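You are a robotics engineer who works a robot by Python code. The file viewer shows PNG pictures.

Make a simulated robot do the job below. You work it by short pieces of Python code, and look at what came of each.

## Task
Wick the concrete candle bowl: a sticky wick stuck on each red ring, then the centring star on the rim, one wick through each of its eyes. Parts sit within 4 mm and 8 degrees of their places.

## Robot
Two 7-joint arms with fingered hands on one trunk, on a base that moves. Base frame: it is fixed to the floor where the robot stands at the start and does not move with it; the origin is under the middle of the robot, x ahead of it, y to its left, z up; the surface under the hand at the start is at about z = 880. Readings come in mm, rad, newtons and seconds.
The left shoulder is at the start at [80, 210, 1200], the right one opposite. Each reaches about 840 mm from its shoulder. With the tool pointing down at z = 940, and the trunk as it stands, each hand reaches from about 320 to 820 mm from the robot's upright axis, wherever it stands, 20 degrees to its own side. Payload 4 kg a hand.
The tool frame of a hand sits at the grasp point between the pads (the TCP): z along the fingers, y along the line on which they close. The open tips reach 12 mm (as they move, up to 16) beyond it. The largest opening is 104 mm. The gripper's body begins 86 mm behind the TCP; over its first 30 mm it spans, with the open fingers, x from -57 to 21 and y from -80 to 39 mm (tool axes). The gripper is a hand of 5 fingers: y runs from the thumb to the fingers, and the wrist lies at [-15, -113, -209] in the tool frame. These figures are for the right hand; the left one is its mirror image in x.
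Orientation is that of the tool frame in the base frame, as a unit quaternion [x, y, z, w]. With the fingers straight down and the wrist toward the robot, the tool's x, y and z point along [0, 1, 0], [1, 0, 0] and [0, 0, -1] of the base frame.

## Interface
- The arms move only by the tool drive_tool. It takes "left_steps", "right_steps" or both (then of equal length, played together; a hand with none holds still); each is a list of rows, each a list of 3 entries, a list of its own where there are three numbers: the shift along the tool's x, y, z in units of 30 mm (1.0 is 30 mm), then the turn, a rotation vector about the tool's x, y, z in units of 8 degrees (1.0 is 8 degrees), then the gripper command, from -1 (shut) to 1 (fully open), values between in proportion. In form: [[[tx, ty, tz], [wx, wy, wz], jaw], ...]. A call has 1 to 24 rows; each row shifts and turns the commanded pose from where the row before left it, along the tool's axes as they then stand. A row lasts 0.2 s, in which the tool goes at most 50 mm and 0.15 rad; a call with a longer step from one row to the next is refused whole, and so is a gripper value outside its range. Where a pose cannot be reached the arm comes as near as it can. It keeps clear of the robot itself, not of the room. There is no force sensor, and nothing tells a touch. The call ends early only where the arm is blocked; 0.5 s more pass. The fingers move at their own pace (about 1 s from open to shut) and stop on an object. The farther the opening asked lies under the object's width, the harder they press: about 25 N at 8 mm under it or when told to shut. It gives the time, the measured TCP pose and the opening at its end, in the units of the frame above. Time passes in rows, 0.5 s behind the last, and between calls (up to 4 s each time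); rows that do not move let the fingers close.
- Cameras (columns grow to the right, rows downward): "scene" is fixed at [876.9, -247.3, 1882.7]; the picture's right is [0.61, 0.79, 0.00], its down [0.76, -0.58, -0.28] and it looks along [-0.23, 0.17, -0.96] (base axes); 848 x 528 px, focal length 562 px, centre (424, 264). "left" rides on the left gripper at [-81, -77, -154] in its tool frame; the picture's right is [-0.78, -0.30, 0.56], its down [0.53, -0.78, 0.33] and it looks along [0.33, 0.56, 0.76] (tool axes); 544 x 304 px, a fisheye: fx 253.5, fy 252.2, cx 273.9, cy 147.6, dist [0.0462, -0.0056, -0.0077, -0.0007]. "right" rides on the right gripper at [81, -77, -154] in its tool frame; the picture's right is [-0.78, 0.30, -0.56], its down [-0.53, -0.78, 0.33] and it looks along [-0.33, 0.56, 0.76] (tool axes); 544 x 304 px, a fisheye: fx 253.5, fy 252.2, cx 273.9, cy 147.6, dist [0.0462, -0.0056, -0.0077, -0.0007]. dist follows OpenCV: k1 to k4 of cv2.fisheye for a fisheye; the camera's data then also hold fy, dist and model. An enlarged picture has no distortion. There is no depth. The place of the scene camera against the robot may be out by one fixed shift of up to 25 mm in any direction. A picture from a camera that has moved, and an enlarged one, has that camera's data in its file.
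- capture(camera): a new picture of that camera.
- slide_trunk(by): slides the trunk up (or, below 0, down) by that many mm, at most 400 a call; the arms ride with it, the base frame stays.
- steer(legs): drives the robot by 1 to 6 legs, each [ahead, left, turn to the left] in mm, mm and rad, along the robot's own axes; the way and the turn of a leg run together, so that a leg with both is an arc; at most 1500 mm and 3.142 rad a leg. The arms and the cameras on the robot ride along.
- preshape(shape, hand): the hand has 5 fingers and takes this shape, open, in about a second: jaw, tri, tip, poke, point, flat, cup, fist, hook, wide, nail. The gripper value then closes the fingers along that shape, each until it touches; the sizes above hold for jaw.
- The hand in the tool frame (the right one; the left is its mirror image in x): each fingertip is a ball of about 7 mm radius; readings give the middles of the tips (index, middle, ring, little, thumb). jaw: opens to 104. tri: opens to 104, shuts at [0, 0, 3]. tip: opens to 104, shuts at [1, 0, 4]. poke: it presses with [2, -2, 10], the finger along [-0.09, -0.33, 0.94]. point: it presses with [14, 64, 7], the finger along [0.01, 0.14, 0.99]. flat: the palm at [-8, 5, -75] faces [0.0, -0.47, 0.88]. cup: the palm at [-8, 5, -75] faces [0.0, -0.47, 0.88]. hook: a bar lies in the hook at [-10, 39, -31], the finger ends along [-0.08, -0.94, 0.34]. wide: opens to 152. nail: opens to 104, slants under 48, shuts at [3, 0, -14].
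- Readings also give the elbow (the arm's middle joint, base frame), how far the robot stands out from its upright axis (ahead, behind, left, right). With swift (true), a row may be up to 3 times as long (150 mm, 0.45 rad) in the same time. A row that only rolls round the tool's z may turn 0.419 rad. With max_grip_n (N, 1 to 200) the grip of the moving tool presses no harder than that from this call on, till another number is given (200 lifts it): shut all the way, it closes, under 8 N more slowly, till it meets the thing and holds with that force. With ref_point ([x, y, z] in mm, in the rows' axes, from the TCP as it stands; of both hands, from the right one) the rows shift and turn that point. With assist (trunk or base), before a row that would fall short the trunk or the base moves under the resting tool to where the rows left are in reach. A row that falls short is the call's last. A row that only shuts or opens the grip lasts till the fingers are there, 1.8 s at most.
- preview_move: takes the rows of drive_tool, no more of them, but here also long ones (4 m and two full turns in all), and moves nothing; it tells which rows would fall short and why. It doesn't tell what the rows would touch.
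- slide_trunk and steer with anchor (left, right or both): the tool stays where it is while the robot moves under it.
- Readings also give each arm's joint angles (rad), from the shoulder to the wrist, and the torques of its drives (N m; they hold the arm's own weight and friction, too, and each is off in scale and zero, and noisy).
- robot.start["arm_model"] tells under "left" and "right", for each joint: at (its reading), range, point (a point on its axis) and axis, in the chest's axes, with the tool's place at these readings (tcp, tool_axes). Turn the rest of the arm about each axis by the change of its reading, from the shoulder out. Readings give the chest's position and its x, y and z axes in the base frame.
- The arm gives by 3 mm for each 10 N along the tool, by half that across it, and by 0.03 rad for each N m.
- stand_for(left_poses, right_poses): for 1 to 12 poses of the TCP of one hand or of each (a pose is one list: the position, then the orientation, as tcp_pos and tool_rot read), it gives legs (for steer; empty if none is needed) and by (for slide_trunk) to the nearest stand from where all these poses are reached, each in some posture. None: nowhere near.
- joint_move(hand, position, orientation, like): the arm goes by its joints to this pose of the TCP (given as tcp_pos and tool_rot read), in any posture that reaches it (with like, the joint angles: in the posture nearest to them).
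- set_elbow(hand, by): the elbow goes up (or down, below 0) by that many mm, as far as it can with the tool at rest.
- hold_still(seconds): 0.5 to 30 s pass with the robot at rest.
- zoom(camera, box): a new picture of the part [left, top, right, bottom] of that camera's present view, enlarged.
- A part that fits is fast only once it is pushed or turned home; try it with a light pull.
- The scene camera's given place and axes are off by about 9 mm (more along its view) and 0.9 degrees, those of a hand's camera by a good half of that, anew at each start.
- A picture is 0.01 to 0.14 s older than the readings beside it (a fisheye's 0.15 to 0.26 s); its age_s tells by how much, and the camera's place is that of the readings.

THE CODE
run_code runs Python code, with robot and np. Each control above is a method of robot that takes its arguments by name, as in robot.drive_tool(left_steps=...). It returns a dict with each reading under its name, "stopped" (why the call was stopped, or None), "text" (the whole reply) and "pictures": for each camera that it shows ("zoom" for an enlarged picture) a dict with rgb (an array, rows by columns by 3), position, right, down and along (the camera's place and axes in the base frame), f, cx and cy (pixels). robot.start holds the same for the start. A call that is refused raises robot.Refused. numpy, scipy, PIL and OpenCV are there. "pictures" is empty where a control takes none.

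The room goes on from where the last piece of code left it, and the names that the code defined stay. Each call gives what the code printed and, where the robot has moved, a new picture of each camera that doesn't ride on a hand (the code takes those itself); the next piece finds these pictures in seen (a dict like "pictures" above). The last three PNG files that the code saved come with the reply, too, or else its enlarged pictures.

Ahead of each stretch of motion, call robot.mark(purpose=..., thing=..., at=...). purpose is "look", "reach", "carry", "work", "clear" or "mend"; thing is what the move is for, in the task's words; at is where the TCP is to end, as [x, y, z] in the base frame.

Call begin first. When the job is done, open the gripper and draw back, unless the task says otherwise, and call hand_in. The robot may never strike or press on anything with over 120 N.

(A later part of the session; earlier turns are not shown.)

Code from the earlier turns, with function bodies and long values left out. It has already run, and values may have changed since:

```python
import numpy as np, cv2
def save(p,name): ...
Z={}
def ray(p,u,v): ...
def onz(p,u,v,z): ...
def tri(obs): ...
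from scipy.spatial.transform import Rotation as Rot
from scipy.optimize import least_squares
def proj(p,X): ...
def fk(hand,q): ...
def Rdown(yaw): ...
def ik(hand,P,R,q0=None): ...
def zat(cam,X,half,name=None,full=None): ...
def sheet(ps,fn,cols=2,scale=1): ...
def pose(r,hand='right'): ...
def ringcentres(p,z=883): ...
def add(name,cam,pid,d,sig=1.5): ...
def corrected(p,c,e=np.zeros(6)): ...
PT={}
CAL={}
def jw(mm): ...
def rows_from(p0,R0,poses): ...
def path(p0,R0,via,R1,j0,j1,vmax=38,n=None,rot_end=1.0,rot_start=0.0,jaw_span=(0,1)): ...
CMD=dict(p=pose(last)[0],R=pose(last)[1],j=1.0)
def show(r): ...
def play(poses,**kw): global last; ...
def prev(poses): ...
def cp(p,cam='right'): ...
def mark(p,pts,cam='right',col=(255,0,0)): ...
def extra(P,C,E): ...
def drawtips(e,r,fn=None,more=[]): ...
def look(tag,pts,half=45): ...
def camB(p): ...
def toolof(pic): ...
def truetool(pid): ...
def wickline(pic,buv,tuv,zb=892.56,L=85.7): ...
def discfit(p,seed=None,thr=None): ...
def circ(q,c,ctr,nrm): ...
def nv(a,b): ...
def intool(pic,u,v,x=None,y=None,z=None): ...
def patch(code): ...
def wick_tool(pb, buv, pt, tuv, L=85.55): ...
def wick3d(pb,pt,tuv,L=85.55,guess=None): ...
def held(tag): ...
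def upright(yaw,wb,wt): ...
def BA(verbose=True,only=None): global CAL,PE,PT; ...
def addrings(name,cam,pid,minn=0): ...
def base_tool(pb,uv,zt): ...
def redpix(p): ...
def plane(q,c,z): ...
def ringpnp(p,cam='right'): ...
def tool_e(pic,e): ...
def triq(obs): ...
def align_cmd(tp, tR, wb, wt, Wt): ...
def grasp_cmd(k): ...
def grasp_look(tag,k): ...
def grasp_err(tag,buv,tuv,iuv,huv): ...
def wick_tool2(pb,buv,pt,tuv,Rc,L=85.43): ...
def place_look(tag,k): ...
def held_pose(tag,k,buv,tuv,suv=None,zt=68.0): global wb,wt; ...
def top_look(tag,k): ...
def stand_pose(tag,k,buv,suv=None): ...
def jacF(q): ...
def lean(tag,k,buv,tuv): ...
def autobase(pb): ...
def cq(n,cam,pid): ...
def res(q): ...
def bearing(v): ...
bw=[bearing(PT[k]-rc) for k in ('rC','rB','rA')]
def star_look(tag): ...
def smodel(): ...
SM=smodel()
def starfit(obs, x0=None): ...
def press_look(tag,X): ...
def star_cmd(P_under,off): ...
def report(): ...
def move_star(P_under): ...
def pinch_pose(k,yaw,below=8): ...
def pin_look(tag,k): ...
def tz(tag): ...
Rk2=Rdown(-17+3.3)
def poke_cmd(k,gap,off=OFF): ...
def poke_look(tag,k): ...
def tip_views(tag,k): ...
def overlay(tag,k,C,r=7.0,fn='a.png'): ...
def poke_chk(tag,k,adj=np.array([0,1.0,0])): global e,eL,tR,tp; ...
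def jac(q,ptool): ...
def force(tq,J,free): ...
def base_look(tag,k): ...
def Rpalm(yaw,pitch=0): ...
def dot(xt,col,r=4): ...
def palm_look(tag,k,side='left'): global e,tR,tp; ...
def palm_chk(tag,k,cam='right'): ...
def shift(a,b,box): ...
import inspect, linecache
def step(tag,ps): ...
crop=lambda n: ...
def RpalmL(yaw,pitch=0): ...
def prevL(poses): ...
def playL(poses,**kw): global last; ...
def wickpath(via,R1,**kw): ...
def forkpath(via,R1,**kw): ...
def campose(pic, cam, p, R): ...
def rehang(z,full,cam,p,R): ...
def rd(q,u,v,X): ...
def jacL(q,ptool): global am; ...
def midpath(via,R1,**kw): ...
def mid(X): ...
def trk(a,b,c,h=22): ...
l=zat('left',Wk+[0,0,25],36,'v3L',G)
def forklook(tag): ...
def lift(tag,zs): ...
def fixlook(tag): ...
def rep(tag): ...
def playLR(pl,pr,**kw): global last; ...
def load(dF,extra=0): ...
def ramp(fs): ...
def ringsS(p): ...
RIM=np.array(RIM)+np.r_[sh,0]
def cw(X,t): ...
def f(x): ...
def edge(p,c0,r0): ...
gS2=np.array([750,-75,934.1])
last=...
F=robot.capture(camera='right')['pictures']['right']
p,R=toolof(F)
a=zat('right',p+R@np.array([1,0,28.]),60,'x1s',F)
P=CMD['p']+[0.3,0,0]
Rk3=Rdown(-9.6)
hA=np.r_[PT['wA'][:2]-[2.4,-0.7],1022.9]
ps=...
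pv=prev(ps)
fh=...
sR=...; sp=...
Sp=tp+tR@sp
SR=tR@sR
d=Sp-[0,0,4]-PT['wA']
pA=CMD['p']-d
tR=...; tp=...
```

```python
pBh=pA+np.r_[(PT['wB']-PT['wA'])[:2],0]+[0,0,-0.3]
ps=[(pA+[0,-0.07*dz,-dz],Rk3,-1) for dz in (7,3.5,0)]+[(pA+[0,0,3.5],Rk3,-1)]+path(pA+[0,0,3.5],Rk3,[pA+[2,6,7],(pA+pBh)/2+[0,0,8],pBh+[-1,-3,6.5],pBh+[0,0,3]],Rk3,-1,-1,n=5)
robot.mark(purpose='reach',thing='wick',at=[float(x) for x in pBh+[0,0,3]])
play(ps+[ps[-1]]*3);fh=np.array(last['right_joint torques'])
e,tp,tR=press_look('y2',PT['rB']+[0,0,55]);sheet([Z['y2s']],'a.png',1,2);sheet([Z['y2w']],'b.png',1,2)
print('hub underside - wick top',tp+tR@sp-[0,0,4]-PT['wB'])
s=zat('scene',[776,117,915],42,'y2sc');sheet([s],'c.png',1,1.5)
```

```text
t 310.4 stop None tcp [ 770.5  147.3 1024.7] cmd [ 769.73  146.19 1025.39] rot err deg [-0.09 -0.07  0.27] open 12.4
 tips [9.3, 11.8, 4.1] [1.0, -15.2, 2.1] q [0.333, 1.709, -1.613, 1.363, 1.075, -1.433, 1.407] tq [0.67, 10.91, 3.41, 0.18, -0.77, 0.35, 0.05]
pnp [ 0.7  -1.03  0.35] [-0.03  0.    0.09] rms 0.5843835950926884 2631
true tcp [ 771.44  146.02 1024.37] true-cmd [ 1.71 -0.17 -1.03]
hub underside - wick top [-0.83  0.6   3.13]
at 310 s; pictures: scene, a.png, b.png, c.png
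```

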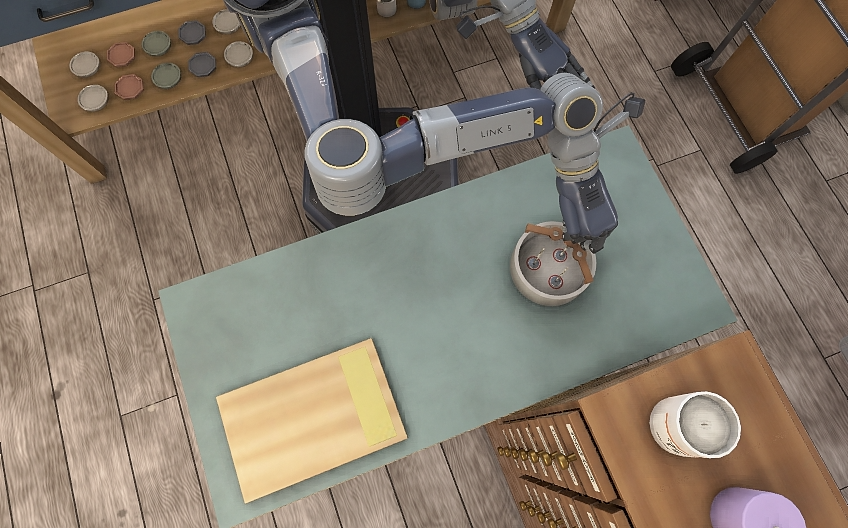

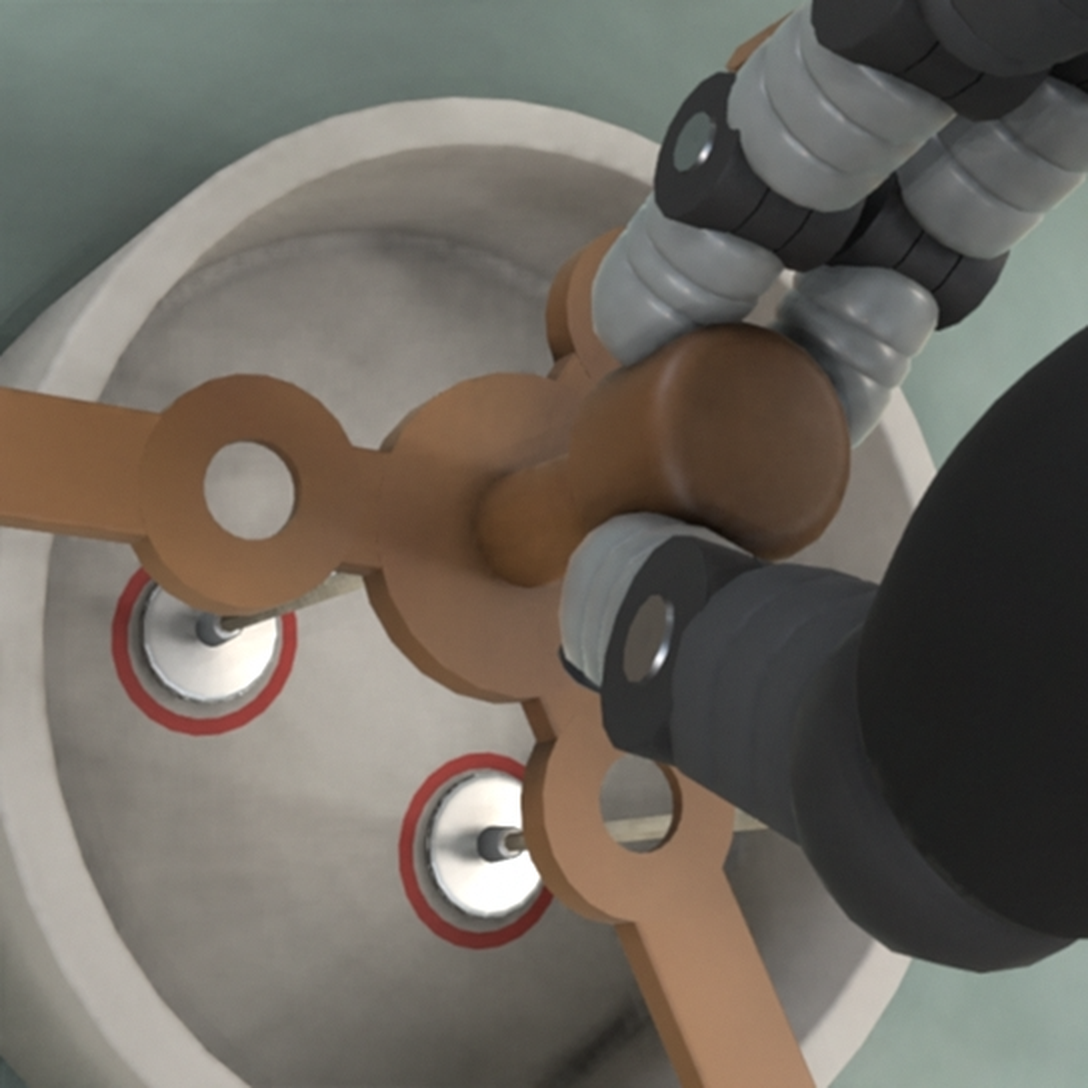

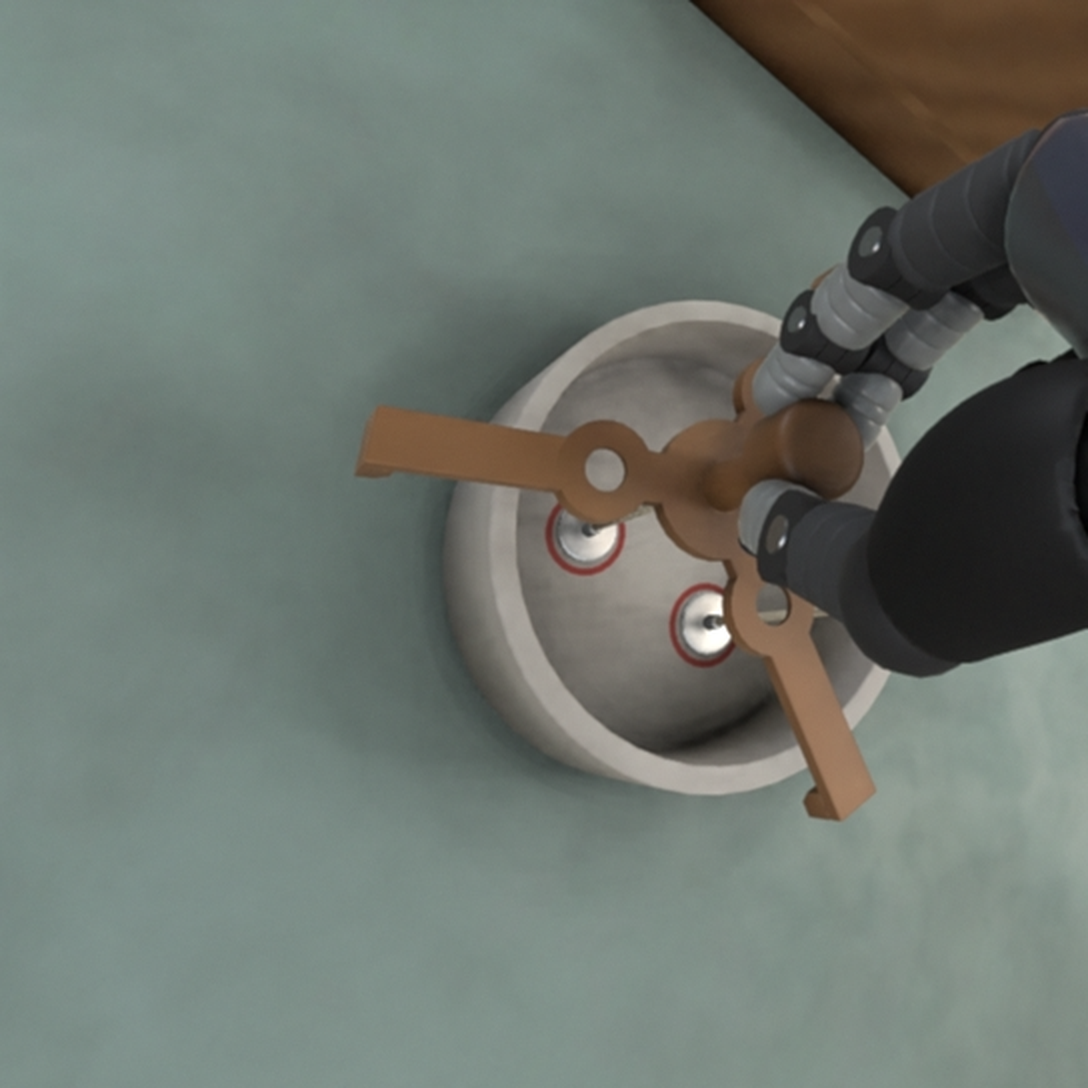

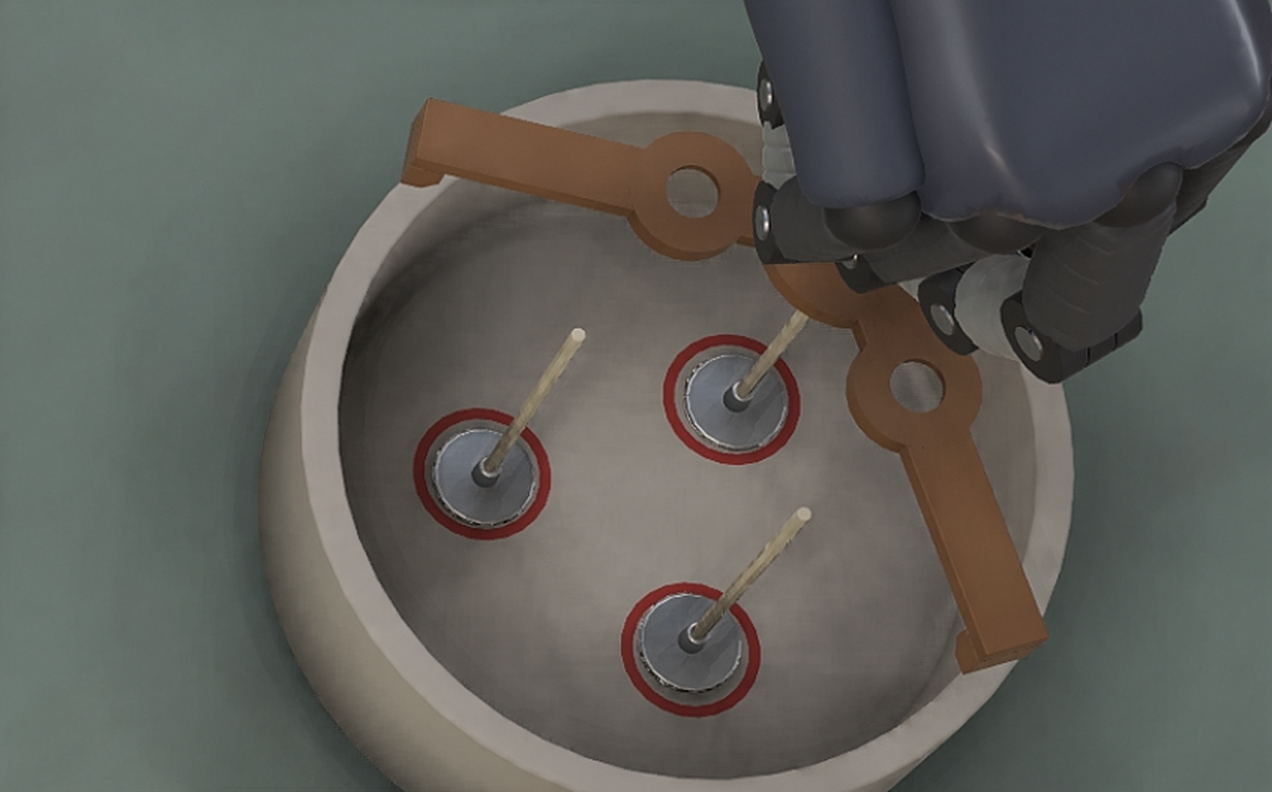

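```python
sp,sR=starfit([('y2s','e1',253,490,1),('y2s','e2',641,803,1),('y2s','k',764,438,2.5),('y2w','r1',379,406,1),('y2w','l1',361,466,1),('y2w','r2',840,820,1),('y2w','l2',876,791,1)],[0,1,39,0,0,-0.35])
d=tp+tR@sp-[0,0,4]-PT['wB'];print(d);pBh=CMD['p']-d;OFF2=tp-CMD['p']
Jh,_=jac(last['right_joint angles'],[0,2,43])
robot.mark(purpose='work',thing='wick',at=[float(x) for x in pBh-[0,0,11]])
play([(pBh+[0,0,1],Rk3,-1)]+[(pBh+[0,-0.13*dz,-dz],Rk3,-1) for dz in (1,4,8,11,11,11,11,11)]);force(last['right_joint torques'],Jh,fh)
e1_,tp1,tR1=press_look('y3',PT['rB']+[0,0,55])
wc=np.mean([PT[k] for k in ('wA','wB','wC')],0)
bear=lambda v:np.degrees(np.arctan2(v[1],v[0]))
bw2=np.mean([bear(PT['wB']-wc),bear(PT['wC']-wc)+120,bear(PT['wA']-wc)+240]);print(wc,RIM,bw2)
Rstar=Rot.from_euler('z',(bw2+bw[1])/2,degrees=True).as_matrix()
dRt=tR@Rk3.T
Rn=dRt.T@Rstar@sR.T;print('turn',np.degrees(Rot.from_matrix(Rn@Rk3.T).as_rotvec()))
tgt=np.r_[(wc[:2]+RIM[:2])/2,wc[2]+5+4]-Rstar@sR.T@sp-OFF2
ps=[(pBh+[0,-0.13*dz,-dz],Rk3,-1) for dz in (8,4,0)]+[(pBh+[0,0,3.5],Rk3,-1)]+path(pBh+[0,0,3.5],Rk3,[pBh+[0.5,-4,6.5],tgt],Rn,-1,-1,n=4)
robot.mark(purpose='carry',thing='centring star',at=[float(x) for x in tgt])
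play(ps+[ps[-1]]*4)
e,tp,tR=press_look('y4',[776,116,950]);sheet([Z['y4s']],'a.png',1,2);sheet([Z['y4w']],'b.png',1,2)
s=zat('scene',[776,117,945],50,'y4sc');sheet([s],'c.png',1,1.5)
```

```text
star in tool [-0.62 -0.6  38.13] rot deg [  0.89  -0.18 -19.39] res [-0.19  0.34 -0.21 -0.29  0.04  0.6  -1.13 -0.1   1.3  -0.69  0.3   0.69  0.35 -0.58]
[-1.21  0.39  3.44]
t 312.3 stop None tcp [ 773.6  145.3 1019.1] cmd [ 770.95  144.37 1010.96] rot err deg [ 0.19 -0.59  0.43] open 12.8
 tips [9.3, 11.8, 4.1] [1.0, -15.2, 2.1] q [0.337, 1.689, -1.616, 1.36, 1.052, -1.415, 1.407] tq [1.07, 4.25, -0.73, 0.61, 0.72, -0.56, -0.18]
Fz only 14.6 F [ 0.73  1.71 13.37] per joint [-562.53   14.57   14.31    8.59   13.44   30.07   25.7 ]
pnp [-0.61 -1.92  0.31] [-0.04  0.01  0.08] rms 0.5862709762976555 2733
true tcp [ 773.39  145.12 1019.6 ] true-cmd [2.44 0.75 8.64]
[776.82 115.68 978.8 ] [776.51 115.95 935.96  71.56] 100.76218933904505
turn [ 0.37 -0.97  0.66]
t 314.8 stop None tcp [ 776.2  114.8 1026.2] cmd [ 775.05  116.37 1026.97] rot err deg [-0.04  0.04  0.18] open 12.8
 tips [9.3, 11.8, 4.1] [1.0, -15.2, 2.1] q [0.438, 1.703, -1.597, 1.428, 1.059, -1.4, 1.374] tq [0.64, 11.22, 3.38, 0.09, -0.79, 0.39, 0.08]
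pnp [-0.29 -0.26 -0.84] [-0.02  0.01  0.07] rms 0.5920450037945313 4415
true tcp [ 776.9   115.13 1026.03] true-cmd [ 1.85 -1.25 -0.94]
at 315 s; pictures: scene, a.png, b.png, c.png
```

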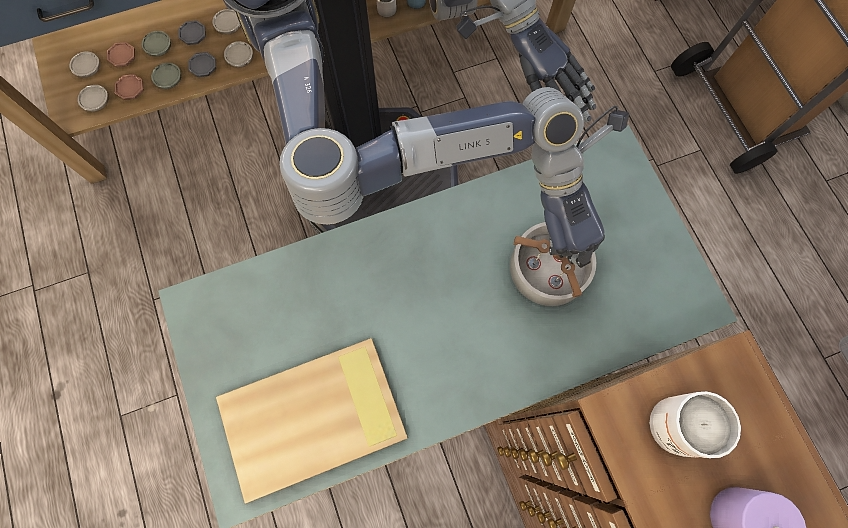

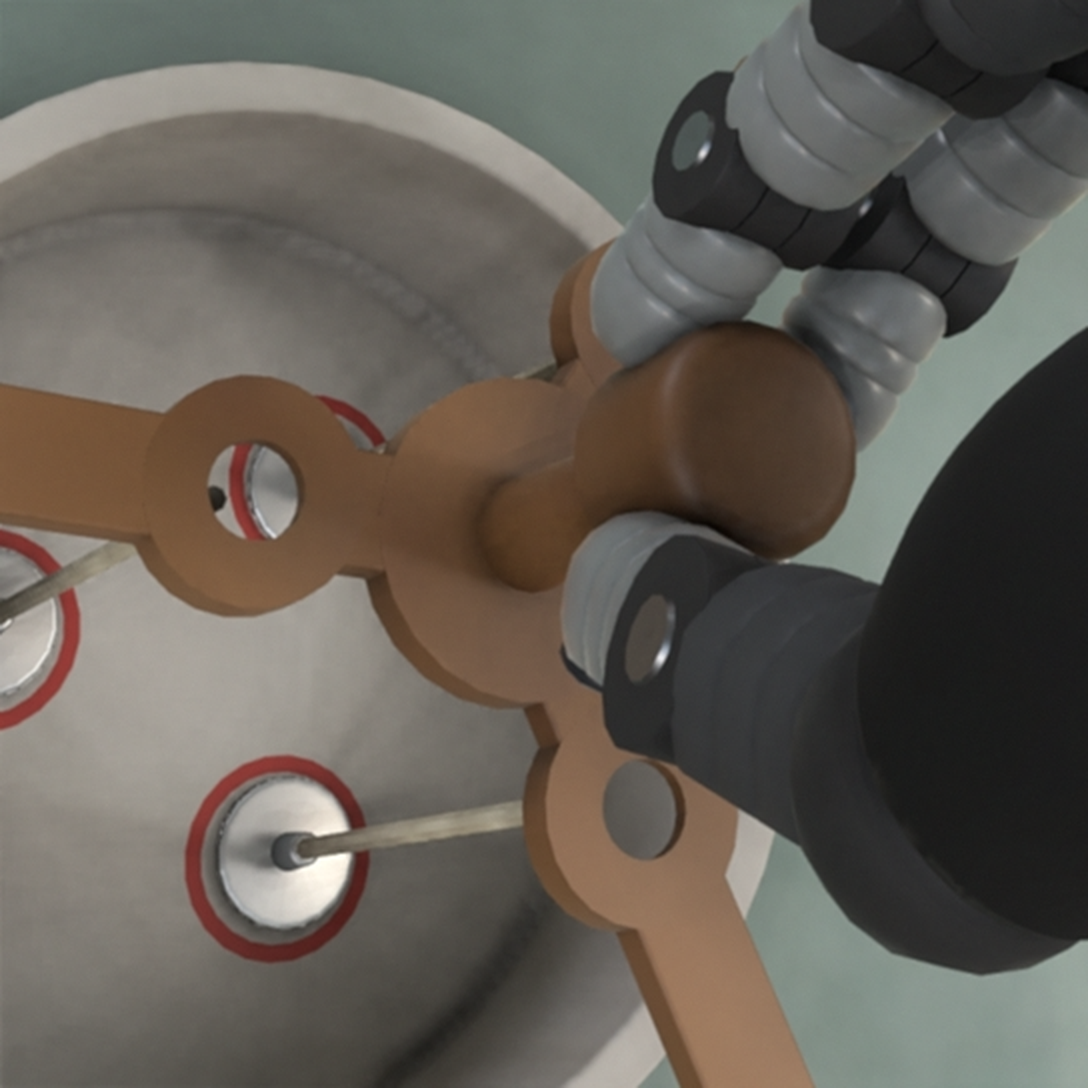

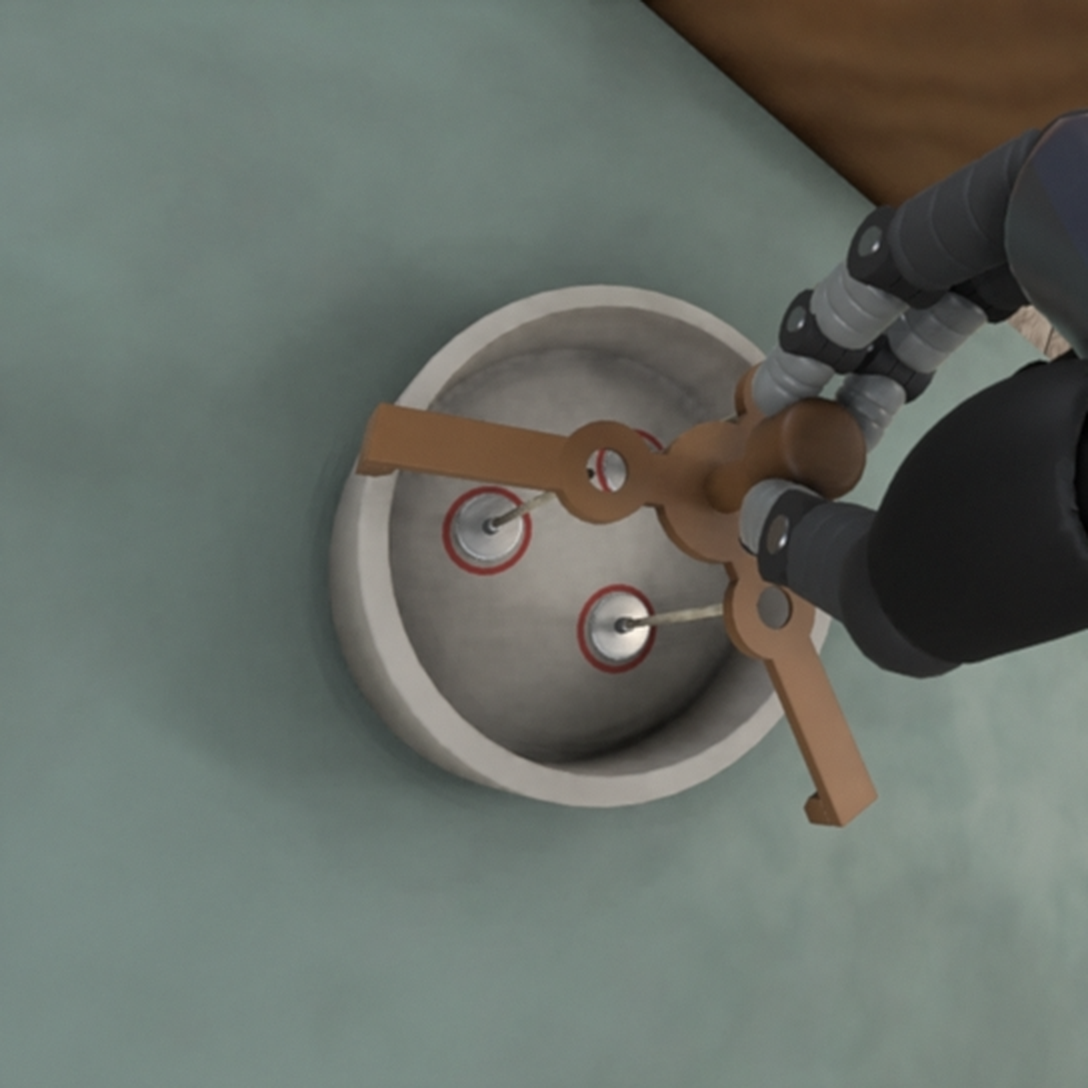

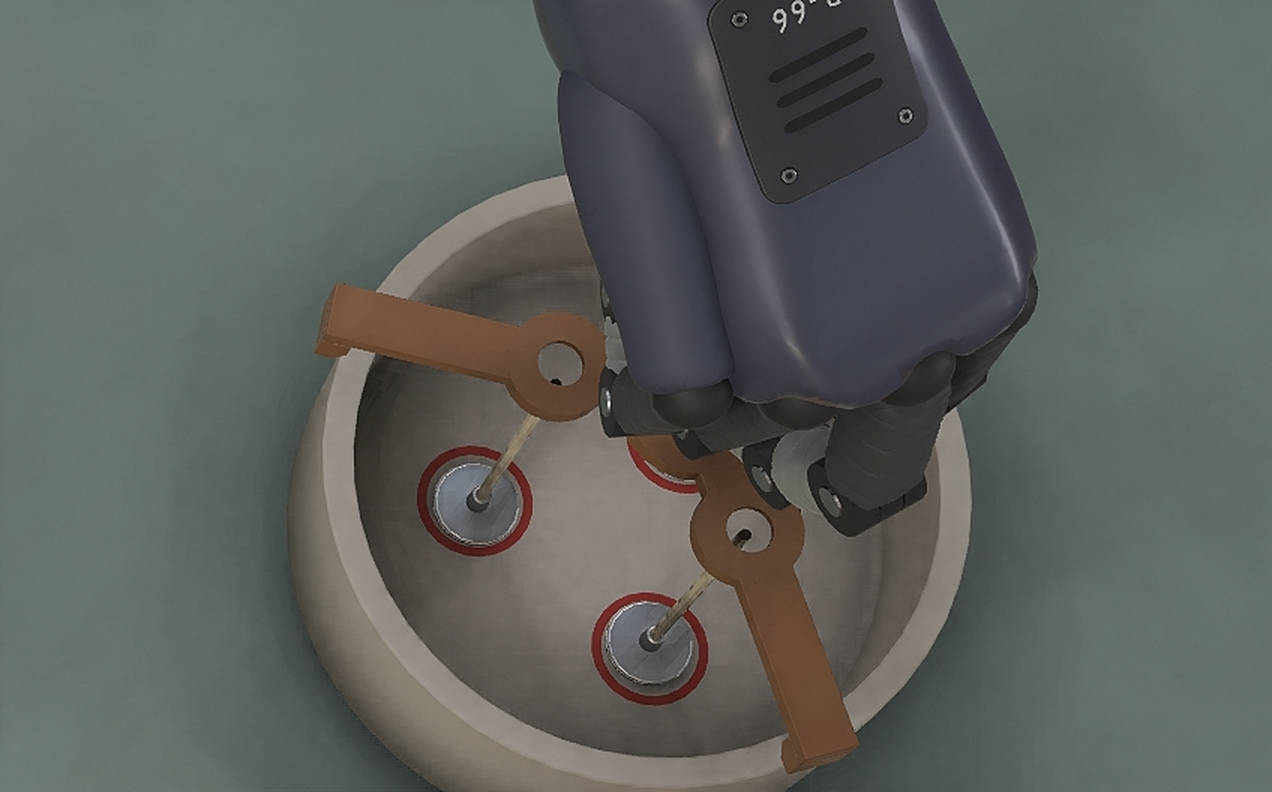

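```python
sp,sR=starfit([('y4s','e1',257,490,1),('y4s','e2',645,809,1),('y4s','k',769,437,2.5),('y4w','r1',380,404,1),('y4w','l1',362,464,1),('y4w','r2',841,826,1),('y4w','l2',878,797,1)],[0,1,39,0,0,-0.35])
report()
qs=corrected(Z['y4sc'],CAL['scene'],PE['s']);Sp=tp+tR@sp;SR=tR@sR
for nm,uv,k in (('e2',(561,364),'A'),('e3',(749,530),'C')):
    X=Sp+SR@SM[nm];Y=onz(qs,uv[0]/1.5,uv[1]/1.5,X[2]);print(nm,'scene - hand cam',Y-X,'eye - wick (scene)',Y-PT['w'+k])
print('tops',onz(qs,556/1.5,383/1.5,978.8)-PT['wA'],onz(qs,745/1.5,535/1.5,978.8)-PT['wC'])
qh=corrected(Z['y4s'],CAL['right'],e);print('B top',onz(qh,214/2,497/2,978.8)-PT['wB'])
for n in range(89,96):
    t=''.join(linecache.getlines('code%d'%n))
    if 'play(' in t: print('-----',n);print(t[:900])
```

```text
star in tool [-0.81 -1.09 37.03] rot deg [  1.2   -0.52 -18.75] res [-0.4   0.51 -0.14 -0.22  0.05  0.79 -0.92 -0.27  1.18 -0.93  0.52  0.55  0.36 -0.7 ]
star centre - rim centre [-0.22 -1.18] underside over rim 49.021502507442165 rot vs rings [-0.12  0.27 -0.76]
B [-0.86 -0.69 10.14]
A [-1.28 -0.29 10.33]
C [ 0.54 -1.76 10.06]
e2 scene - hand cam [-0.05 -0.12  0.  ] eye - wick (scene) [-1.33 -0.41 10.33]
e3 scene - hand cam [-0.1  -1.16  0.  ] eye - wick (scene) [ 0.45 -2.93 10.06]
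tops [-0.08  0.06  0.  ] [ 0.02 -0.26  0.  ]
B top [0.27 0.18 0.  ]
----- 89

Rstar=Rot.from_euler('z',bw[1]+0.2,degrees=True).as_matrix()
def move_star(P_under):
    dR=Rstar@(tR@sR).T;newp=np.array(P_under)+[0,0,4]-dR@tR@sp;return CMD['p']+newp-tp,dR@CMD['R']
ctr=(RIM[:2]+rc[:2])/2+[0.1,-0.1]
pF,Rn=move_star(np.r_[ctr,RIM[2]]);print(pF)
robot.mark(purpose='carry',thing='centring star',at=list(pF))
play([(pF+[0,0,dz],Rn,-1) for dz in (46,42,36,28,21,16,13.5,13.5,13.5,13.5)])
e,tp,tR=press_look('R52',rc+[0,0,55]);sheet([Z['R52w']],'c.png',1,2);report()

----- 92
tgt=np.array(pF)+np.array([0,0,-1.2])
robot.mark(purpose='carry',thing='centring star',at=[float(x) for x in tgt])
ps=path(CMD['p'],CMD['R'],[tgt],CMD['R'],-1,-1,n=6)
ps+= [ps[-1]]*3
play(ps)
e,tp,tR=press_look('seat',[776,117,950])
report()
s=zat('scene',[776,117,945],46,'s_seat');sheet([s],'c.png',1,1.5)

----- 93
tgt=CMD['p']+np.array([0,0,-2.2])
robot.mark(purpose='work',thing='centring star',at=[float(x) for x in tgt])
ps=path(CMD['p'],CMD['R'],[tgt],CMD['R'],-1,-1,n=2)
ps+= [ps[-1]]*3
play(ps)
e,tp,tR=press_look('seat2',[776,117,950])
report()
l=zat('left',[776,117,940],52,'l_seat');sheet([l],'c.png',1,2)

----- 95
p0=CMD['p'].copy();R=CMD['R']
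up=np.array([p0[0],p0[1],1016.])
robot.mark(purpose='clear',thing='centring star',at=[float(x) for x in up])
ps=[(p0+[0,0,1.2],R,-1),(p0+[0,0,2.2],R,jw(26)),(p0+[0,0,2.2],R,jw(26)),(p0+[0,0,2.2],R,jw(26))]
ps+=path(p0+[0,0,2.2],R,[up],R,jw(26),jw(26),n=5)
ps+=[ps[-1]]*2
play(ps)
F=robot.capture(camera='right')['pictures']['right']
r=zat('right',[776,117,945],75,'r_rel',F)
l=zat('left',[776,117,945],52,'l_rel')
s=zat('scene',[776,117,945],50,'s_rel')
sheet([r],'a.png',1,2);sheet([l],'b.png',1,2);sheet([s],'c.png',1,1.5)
at 315 s; pictures: none, as the robot has not moved
```

```python
def jointfit(obs,x0):
    def f(x):
        Rr_=Rot.from_rotvec(x[3:6]).as_matrix()@SR;r=[]
        for q_,k,u,v,s_,sc in obs: r.append((proj(q_,x[:3]+Rr_@SM[k]+(x[6:9] if q_ is qs else 0))[0]-[u/sc,v/sc])/s_)
        return np.r_[np.concatenate(r),x[6:9]/0.25]
    s=least_squares(f,np.r_[x0,0,0,0,0,0,0],x_scale=[1,1,1,.02,.02,.02,1,1,1]);print('res',np.round(s.fun,1));return s.x[:3],Rot.from_rotvec(s.x[3:6]).as_matrix()@SR
qw=corrected(Z['y4w'],CAL['right'],e)
obs=[(qh,'e1',257,490,1,2),(qh,'e2',645,809,1,2),(qh,'k',769,437,2.5,2),(qw,'r1',380,404,1,2),(qw,'l1',362,464,1,2),(qw,'r2',841,826,1,2),(qw,'l2',878,797,1,2),
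     (qs,'e2',561,364,.8,1.5),(qs,'e3',749,530,.8,1.5),(qs,'l3',858,744,1,1.5),(qs,'r3',807,761,1,1.5),(qs,'l2',325,331,1,1.5),(qs,'r2',338,284,1,1.5)]
Sp2,SR2=jointfit(obs,Sp);sp=tR.T@(Sp2-tp);sR=tR.T@SR2;print(sp);report()
def move_star(P_under):
    dR=Rstar@(tR@sR).T;newp=np.array(P_under)+[0,0,4]-dR@tR@sp;return CMD['p']+newp-tp,dR@CMD['R']
ctr=(RIM[:2]*2+wc[:2])/3
pF,Rn=move_star(np.r_[ctr,RIM[2]]);print(pF,CMD['p'],np.degrees(Rot.from_matrix(Rn@CMD['R'].T).as_rotvec()))
```

```text
res [-0.7  0.5 -0.5  0.5 -1.  -0.6 -0.2 -0.7  1.8 -1.9  0.8  1.4  0.7  0.2 -0.5 -0.2  0.6 -0.2  1.5  0.4 -0.8 -0.6  0.3  2.3 -1.1 -1.2 -0.3  0.3  0. ]
[-1.13 -0.98 37.93]
star centre - rim centre [-0.14 -1.51] underside over rim 48.126303083686594 rot vs rings [-0.7   1.21 -1.25]
B [-0.53 -0.98  9.03]
A [-1.36 -0.41 10.01]
C [ 0.53 -2.33  8.81]
[774.48 117.33 978.85] [ 775.05  116.37 1026.97] [ 0.7  -1.21  1.23]
at 315 s; pictures: none, as the robot has not moved
```

```python
robot.mark(purpose='carry',thing='centring star',at=[float(x) for x in pF])
play([(pF+[0,0,dz],Rn,-1) for dz in (47.5,46.5,44,40,35,28,21,16,13.5,13.5,13.5,13.5)]);force(last['right_joint torques'],Jh,fh)
e,tp,tR=press_look('y5',[776,116,950]);sheet([Z['y5s']],'a.png',1,2);sheet([Z['y5w']],'b.png',1,2);report()
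s=zat('scene',[776,117,945],50,'y5sc');sheet([s],'c.png',1,1.5)
```

```text
t 317.3 stop None tcp [776.6 116.7 992.4] cmd [774.48 117.33 992.35] rot err deg [-0.12 -0.02  0.17] open 12.8
 tips [9.3, 11.8, 4.1] [1.0, -15.2, 2.1] q [0.452, 1.637, -1.653, 1.464, 0.97, -1.328, 1.424] tq [0.33, 10.47, 3.78, 0.65, -0.75, 0.29, 0.04]
Fz only 0.2 F [ 0.53  0.11 -0.68] per joint [478.15   0.96  -1.28   9.38   0.18   1.98   1.12]
pnp [ 0.76 -0.05  0.96] [-0.02 -0.    0.08] rms 0.5958657275239981 4596
true tcp [776.63 116.38 991.23] true-cmd [ 2.15 -0.95 -1.12]
star centre - rim centre [0.45 0.14] underside over rim 13.320525563815181 rot vs rings [-0.1  -0.06  0.02]
B [ -0.6    0.55 -25.58]
A [ -0.35   0.72 -25.51]
C [  1.35  -0.06 -25.48]
at 317 s; pictures: scene, a.png, b.png, c.png
```

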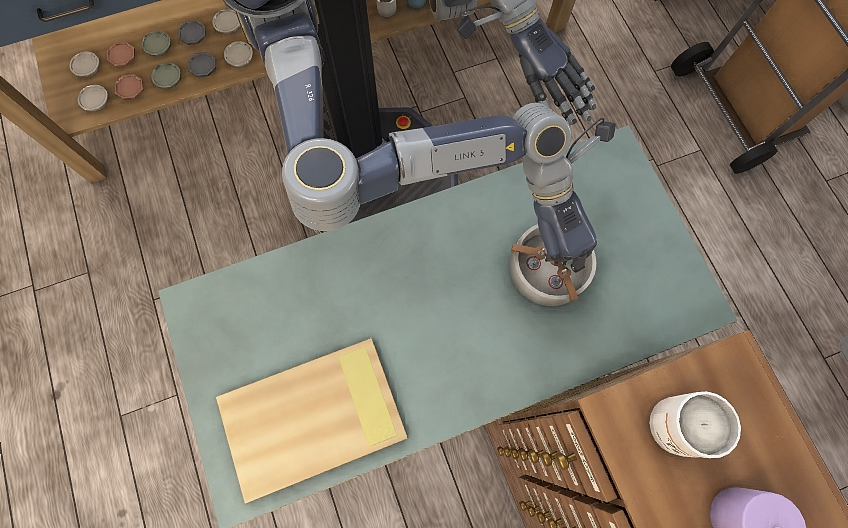

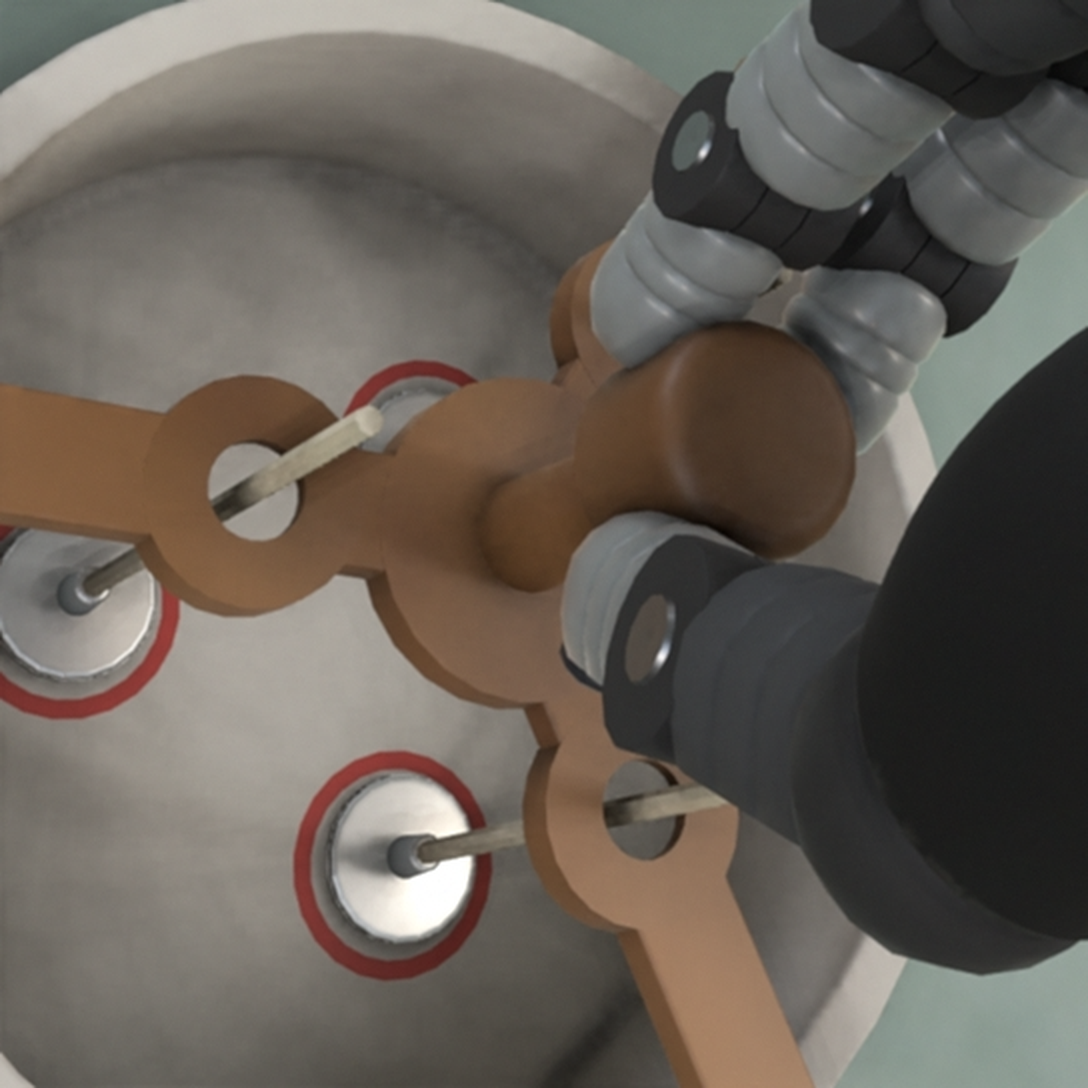

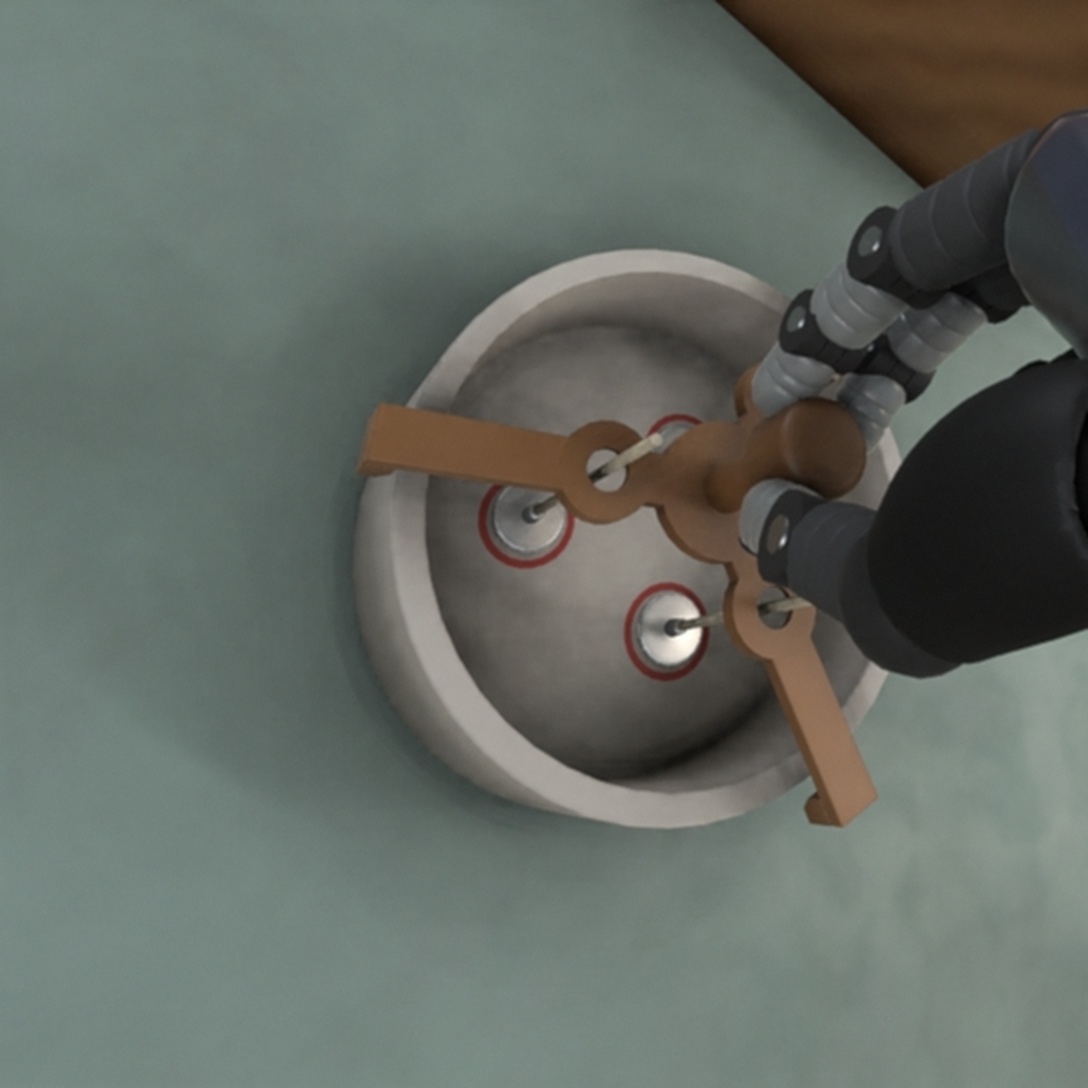

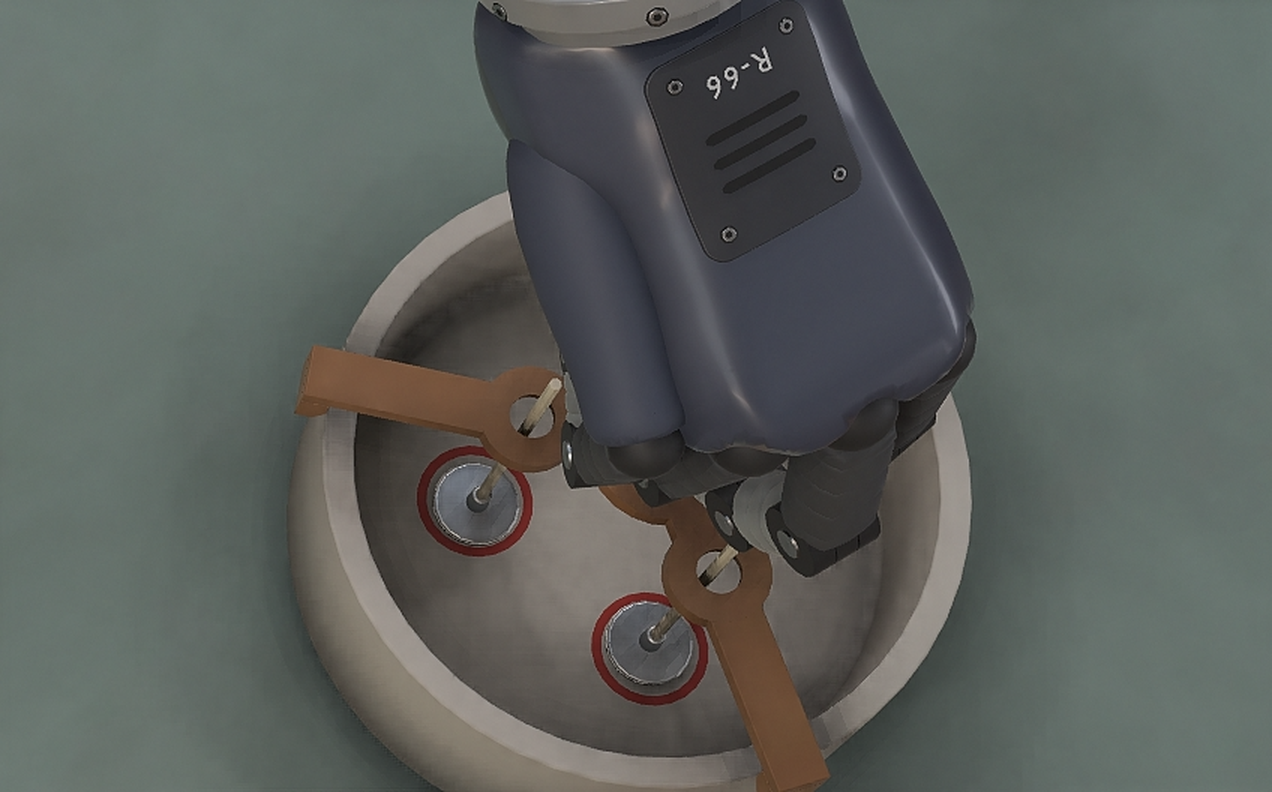

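```python
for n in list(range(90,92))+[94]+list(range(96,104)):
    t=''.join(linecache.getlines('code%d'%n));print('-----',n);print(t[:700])
for k in 'ABC': print(k,'top in tool now',tR.T@(PT['w'+k]-tp),'seated',tR.T@(PT['w'+k]-tp+[0,0,13.3]))
print(last['right_fingertips'])
l=zat('left',[790,110,985],22,'y5L2');s=zat('scene',[797,108,985],16,'y5S2');sheet([l],'a.png',1,1.5);sheet([s],'b.png',1,1.5)
sheet([Z['seat2s'],Z['r_rel']],'c.png',2,1.5)
```

```text
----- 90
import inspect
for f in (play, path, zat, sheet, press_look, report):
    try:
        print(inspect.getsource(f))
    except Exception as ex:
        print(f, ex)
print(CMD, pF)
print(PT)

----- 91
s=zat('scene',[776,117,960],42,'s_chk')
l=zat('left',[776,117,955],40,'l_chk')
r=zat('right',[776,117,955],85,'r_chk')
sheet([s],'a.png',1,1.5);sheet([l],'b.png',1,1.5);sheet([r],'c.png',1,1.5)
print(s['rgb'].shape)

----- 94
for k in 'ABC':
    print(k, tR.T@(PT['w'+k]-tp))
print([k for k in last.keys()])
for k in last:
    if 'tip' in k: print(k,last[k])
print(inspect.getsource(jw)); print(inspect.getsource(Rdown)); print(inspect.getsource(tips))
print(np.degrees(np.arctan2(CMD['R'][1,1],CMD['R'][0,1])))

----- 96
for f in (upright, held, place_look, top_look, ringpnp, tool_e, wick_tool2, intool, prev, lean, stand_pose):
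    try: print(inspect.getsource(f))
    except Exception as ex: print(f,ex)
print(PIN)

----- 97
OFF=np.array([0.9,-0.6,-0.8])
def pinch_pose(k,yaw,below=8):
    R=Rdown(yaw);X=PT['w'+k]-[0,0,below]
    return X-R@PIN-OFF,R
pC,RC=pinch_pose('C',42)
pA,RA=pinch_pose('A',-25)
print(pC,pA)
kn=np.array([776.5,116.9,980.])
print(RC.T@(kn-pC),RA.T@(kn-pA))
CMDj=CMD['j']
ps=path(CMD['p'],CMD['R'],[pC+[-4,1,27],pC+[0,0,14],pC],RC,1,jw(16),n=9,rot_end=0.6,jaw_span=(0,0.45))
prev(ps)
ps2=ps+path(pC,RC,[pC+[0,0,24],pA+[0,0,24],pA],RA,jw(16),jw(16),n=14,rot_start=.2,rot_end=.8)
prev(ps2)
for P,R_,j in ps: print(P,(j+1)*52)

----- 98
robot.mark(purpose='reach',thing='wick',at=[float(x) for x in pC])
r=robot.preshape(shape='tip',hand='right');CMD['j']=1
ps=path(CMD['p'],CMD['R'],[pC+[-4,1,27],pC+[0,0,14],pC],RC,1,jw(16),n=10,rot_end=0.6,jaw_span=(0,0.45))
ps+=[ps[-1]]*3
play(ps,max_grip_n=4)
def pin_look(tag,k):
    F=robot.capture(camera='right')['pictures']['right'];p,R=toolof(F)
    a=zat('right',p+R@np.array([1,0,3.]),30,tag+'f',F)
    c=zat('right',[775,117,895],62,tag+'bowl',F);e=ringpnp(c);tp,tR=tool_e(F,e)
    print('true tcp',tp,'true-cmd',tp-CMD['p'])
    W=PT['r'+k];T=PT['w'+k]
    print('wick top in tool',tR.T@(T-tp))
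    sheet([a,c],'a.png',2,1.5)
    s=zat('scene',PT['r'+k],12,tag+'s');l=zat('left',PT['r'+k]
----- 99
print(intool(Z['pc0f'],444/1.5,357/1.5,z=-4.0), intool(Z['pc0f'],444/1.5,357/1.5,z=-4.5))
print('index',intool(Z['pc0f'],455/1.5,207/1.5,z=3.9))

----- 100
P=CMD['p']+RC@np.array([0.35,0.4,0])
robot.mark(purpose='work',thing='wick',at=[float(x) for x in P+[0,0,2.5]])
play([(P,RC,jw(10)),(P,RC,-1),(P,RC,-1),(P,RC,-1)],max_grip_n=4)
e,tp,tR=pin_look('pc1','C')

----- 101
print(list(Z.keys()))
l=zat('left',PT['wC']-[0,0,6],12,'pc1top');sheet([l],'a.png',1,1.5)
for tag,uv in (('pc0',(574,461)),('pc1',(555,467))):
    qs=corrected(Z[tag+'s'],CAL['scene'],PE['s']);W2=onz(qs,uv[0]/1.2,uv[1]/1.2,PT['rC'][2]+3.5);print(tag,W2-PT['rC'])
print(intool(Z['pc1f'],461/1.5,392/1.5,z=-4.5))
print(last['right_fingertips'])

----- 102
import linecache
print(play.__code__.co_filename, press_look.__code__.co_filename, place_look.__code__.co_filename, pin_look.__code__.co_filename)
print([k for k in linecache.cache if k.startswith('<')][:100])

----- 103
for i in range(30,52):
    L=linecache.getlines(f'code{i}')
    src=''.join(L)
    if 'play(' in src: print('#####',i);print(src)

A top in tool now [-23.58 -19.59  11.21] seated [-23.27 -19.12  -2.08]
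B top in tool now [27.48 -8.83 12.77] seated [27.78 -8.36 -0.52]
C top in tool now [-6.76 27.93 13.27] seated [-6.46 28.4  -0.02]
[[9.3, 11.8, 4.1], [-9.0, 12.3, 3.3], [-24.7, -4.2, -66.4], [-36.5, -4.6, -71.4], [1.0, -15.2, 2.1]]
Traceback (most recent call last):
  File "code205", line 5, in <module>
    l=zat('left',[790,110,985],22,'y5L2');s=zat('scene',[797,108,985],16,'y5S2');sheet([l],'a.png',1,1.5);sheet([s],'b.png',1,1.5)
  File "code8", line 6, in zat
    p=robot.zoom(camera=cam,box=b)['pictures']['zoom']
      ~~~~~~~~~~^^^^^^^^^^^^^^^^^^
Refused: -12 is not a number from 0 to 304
at 317 s; pictures: none, as the robot has not moved
```

```python
s=zat('scene',[797,108,985],16,'y5S2');qs=corrected(s,CAL['scene'],PE['s']);im=cv2.resize(s['rgb'],None,fx=1.5,fy=1.5,interpolation=cv2.INTER_CUBIC)
ft=np.array(last['right_fingertips'])
for X,col in [(tp+tR@ft[1],(255,0,0)),(tp+tR@ft[0],(255,0,0)),(PT['wC'],(0,0,255)),(PT['wC']+[0,0,13.3],(0,255,0))]:
    x,y=proj(qs,X)[0]*1.5;cv2.circle(im,(int(x),int(y)),4,col,-1)
sheet([im],'b.png',1,1)
F=robot.capture(camera='right')['pictures']['right'];p,R=toolof(F)
a=zat('right',p+R@np.array([0,22,-8.]),32,'y5f',F);qf=corrected(a,CAL['right'],e);im=cv2.resize(a['rgb'],None,fx=2,fy=2,interpolation=cv2.INTER_CUBIC)
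for X,col in [(tp+tR@ft[1],(255,0,0)),(tp+tR@ft[0],(255,0,0)),(PT['wC'],(0,0,255)),(PT['wC']+[0,0,13.3],(0,255,0))]:
    x,y=proj(qf,X)[0]*2;cv2.circle(im,(int(x),int(y)),5,col,-1)
sheet([im],'a.png',1,1)
sheet([Z['seat2s'],Z['l_seat']],'c.png',2,1.5)
```

```text
at 317 s; pictures: b.png, a.png, c.png
```

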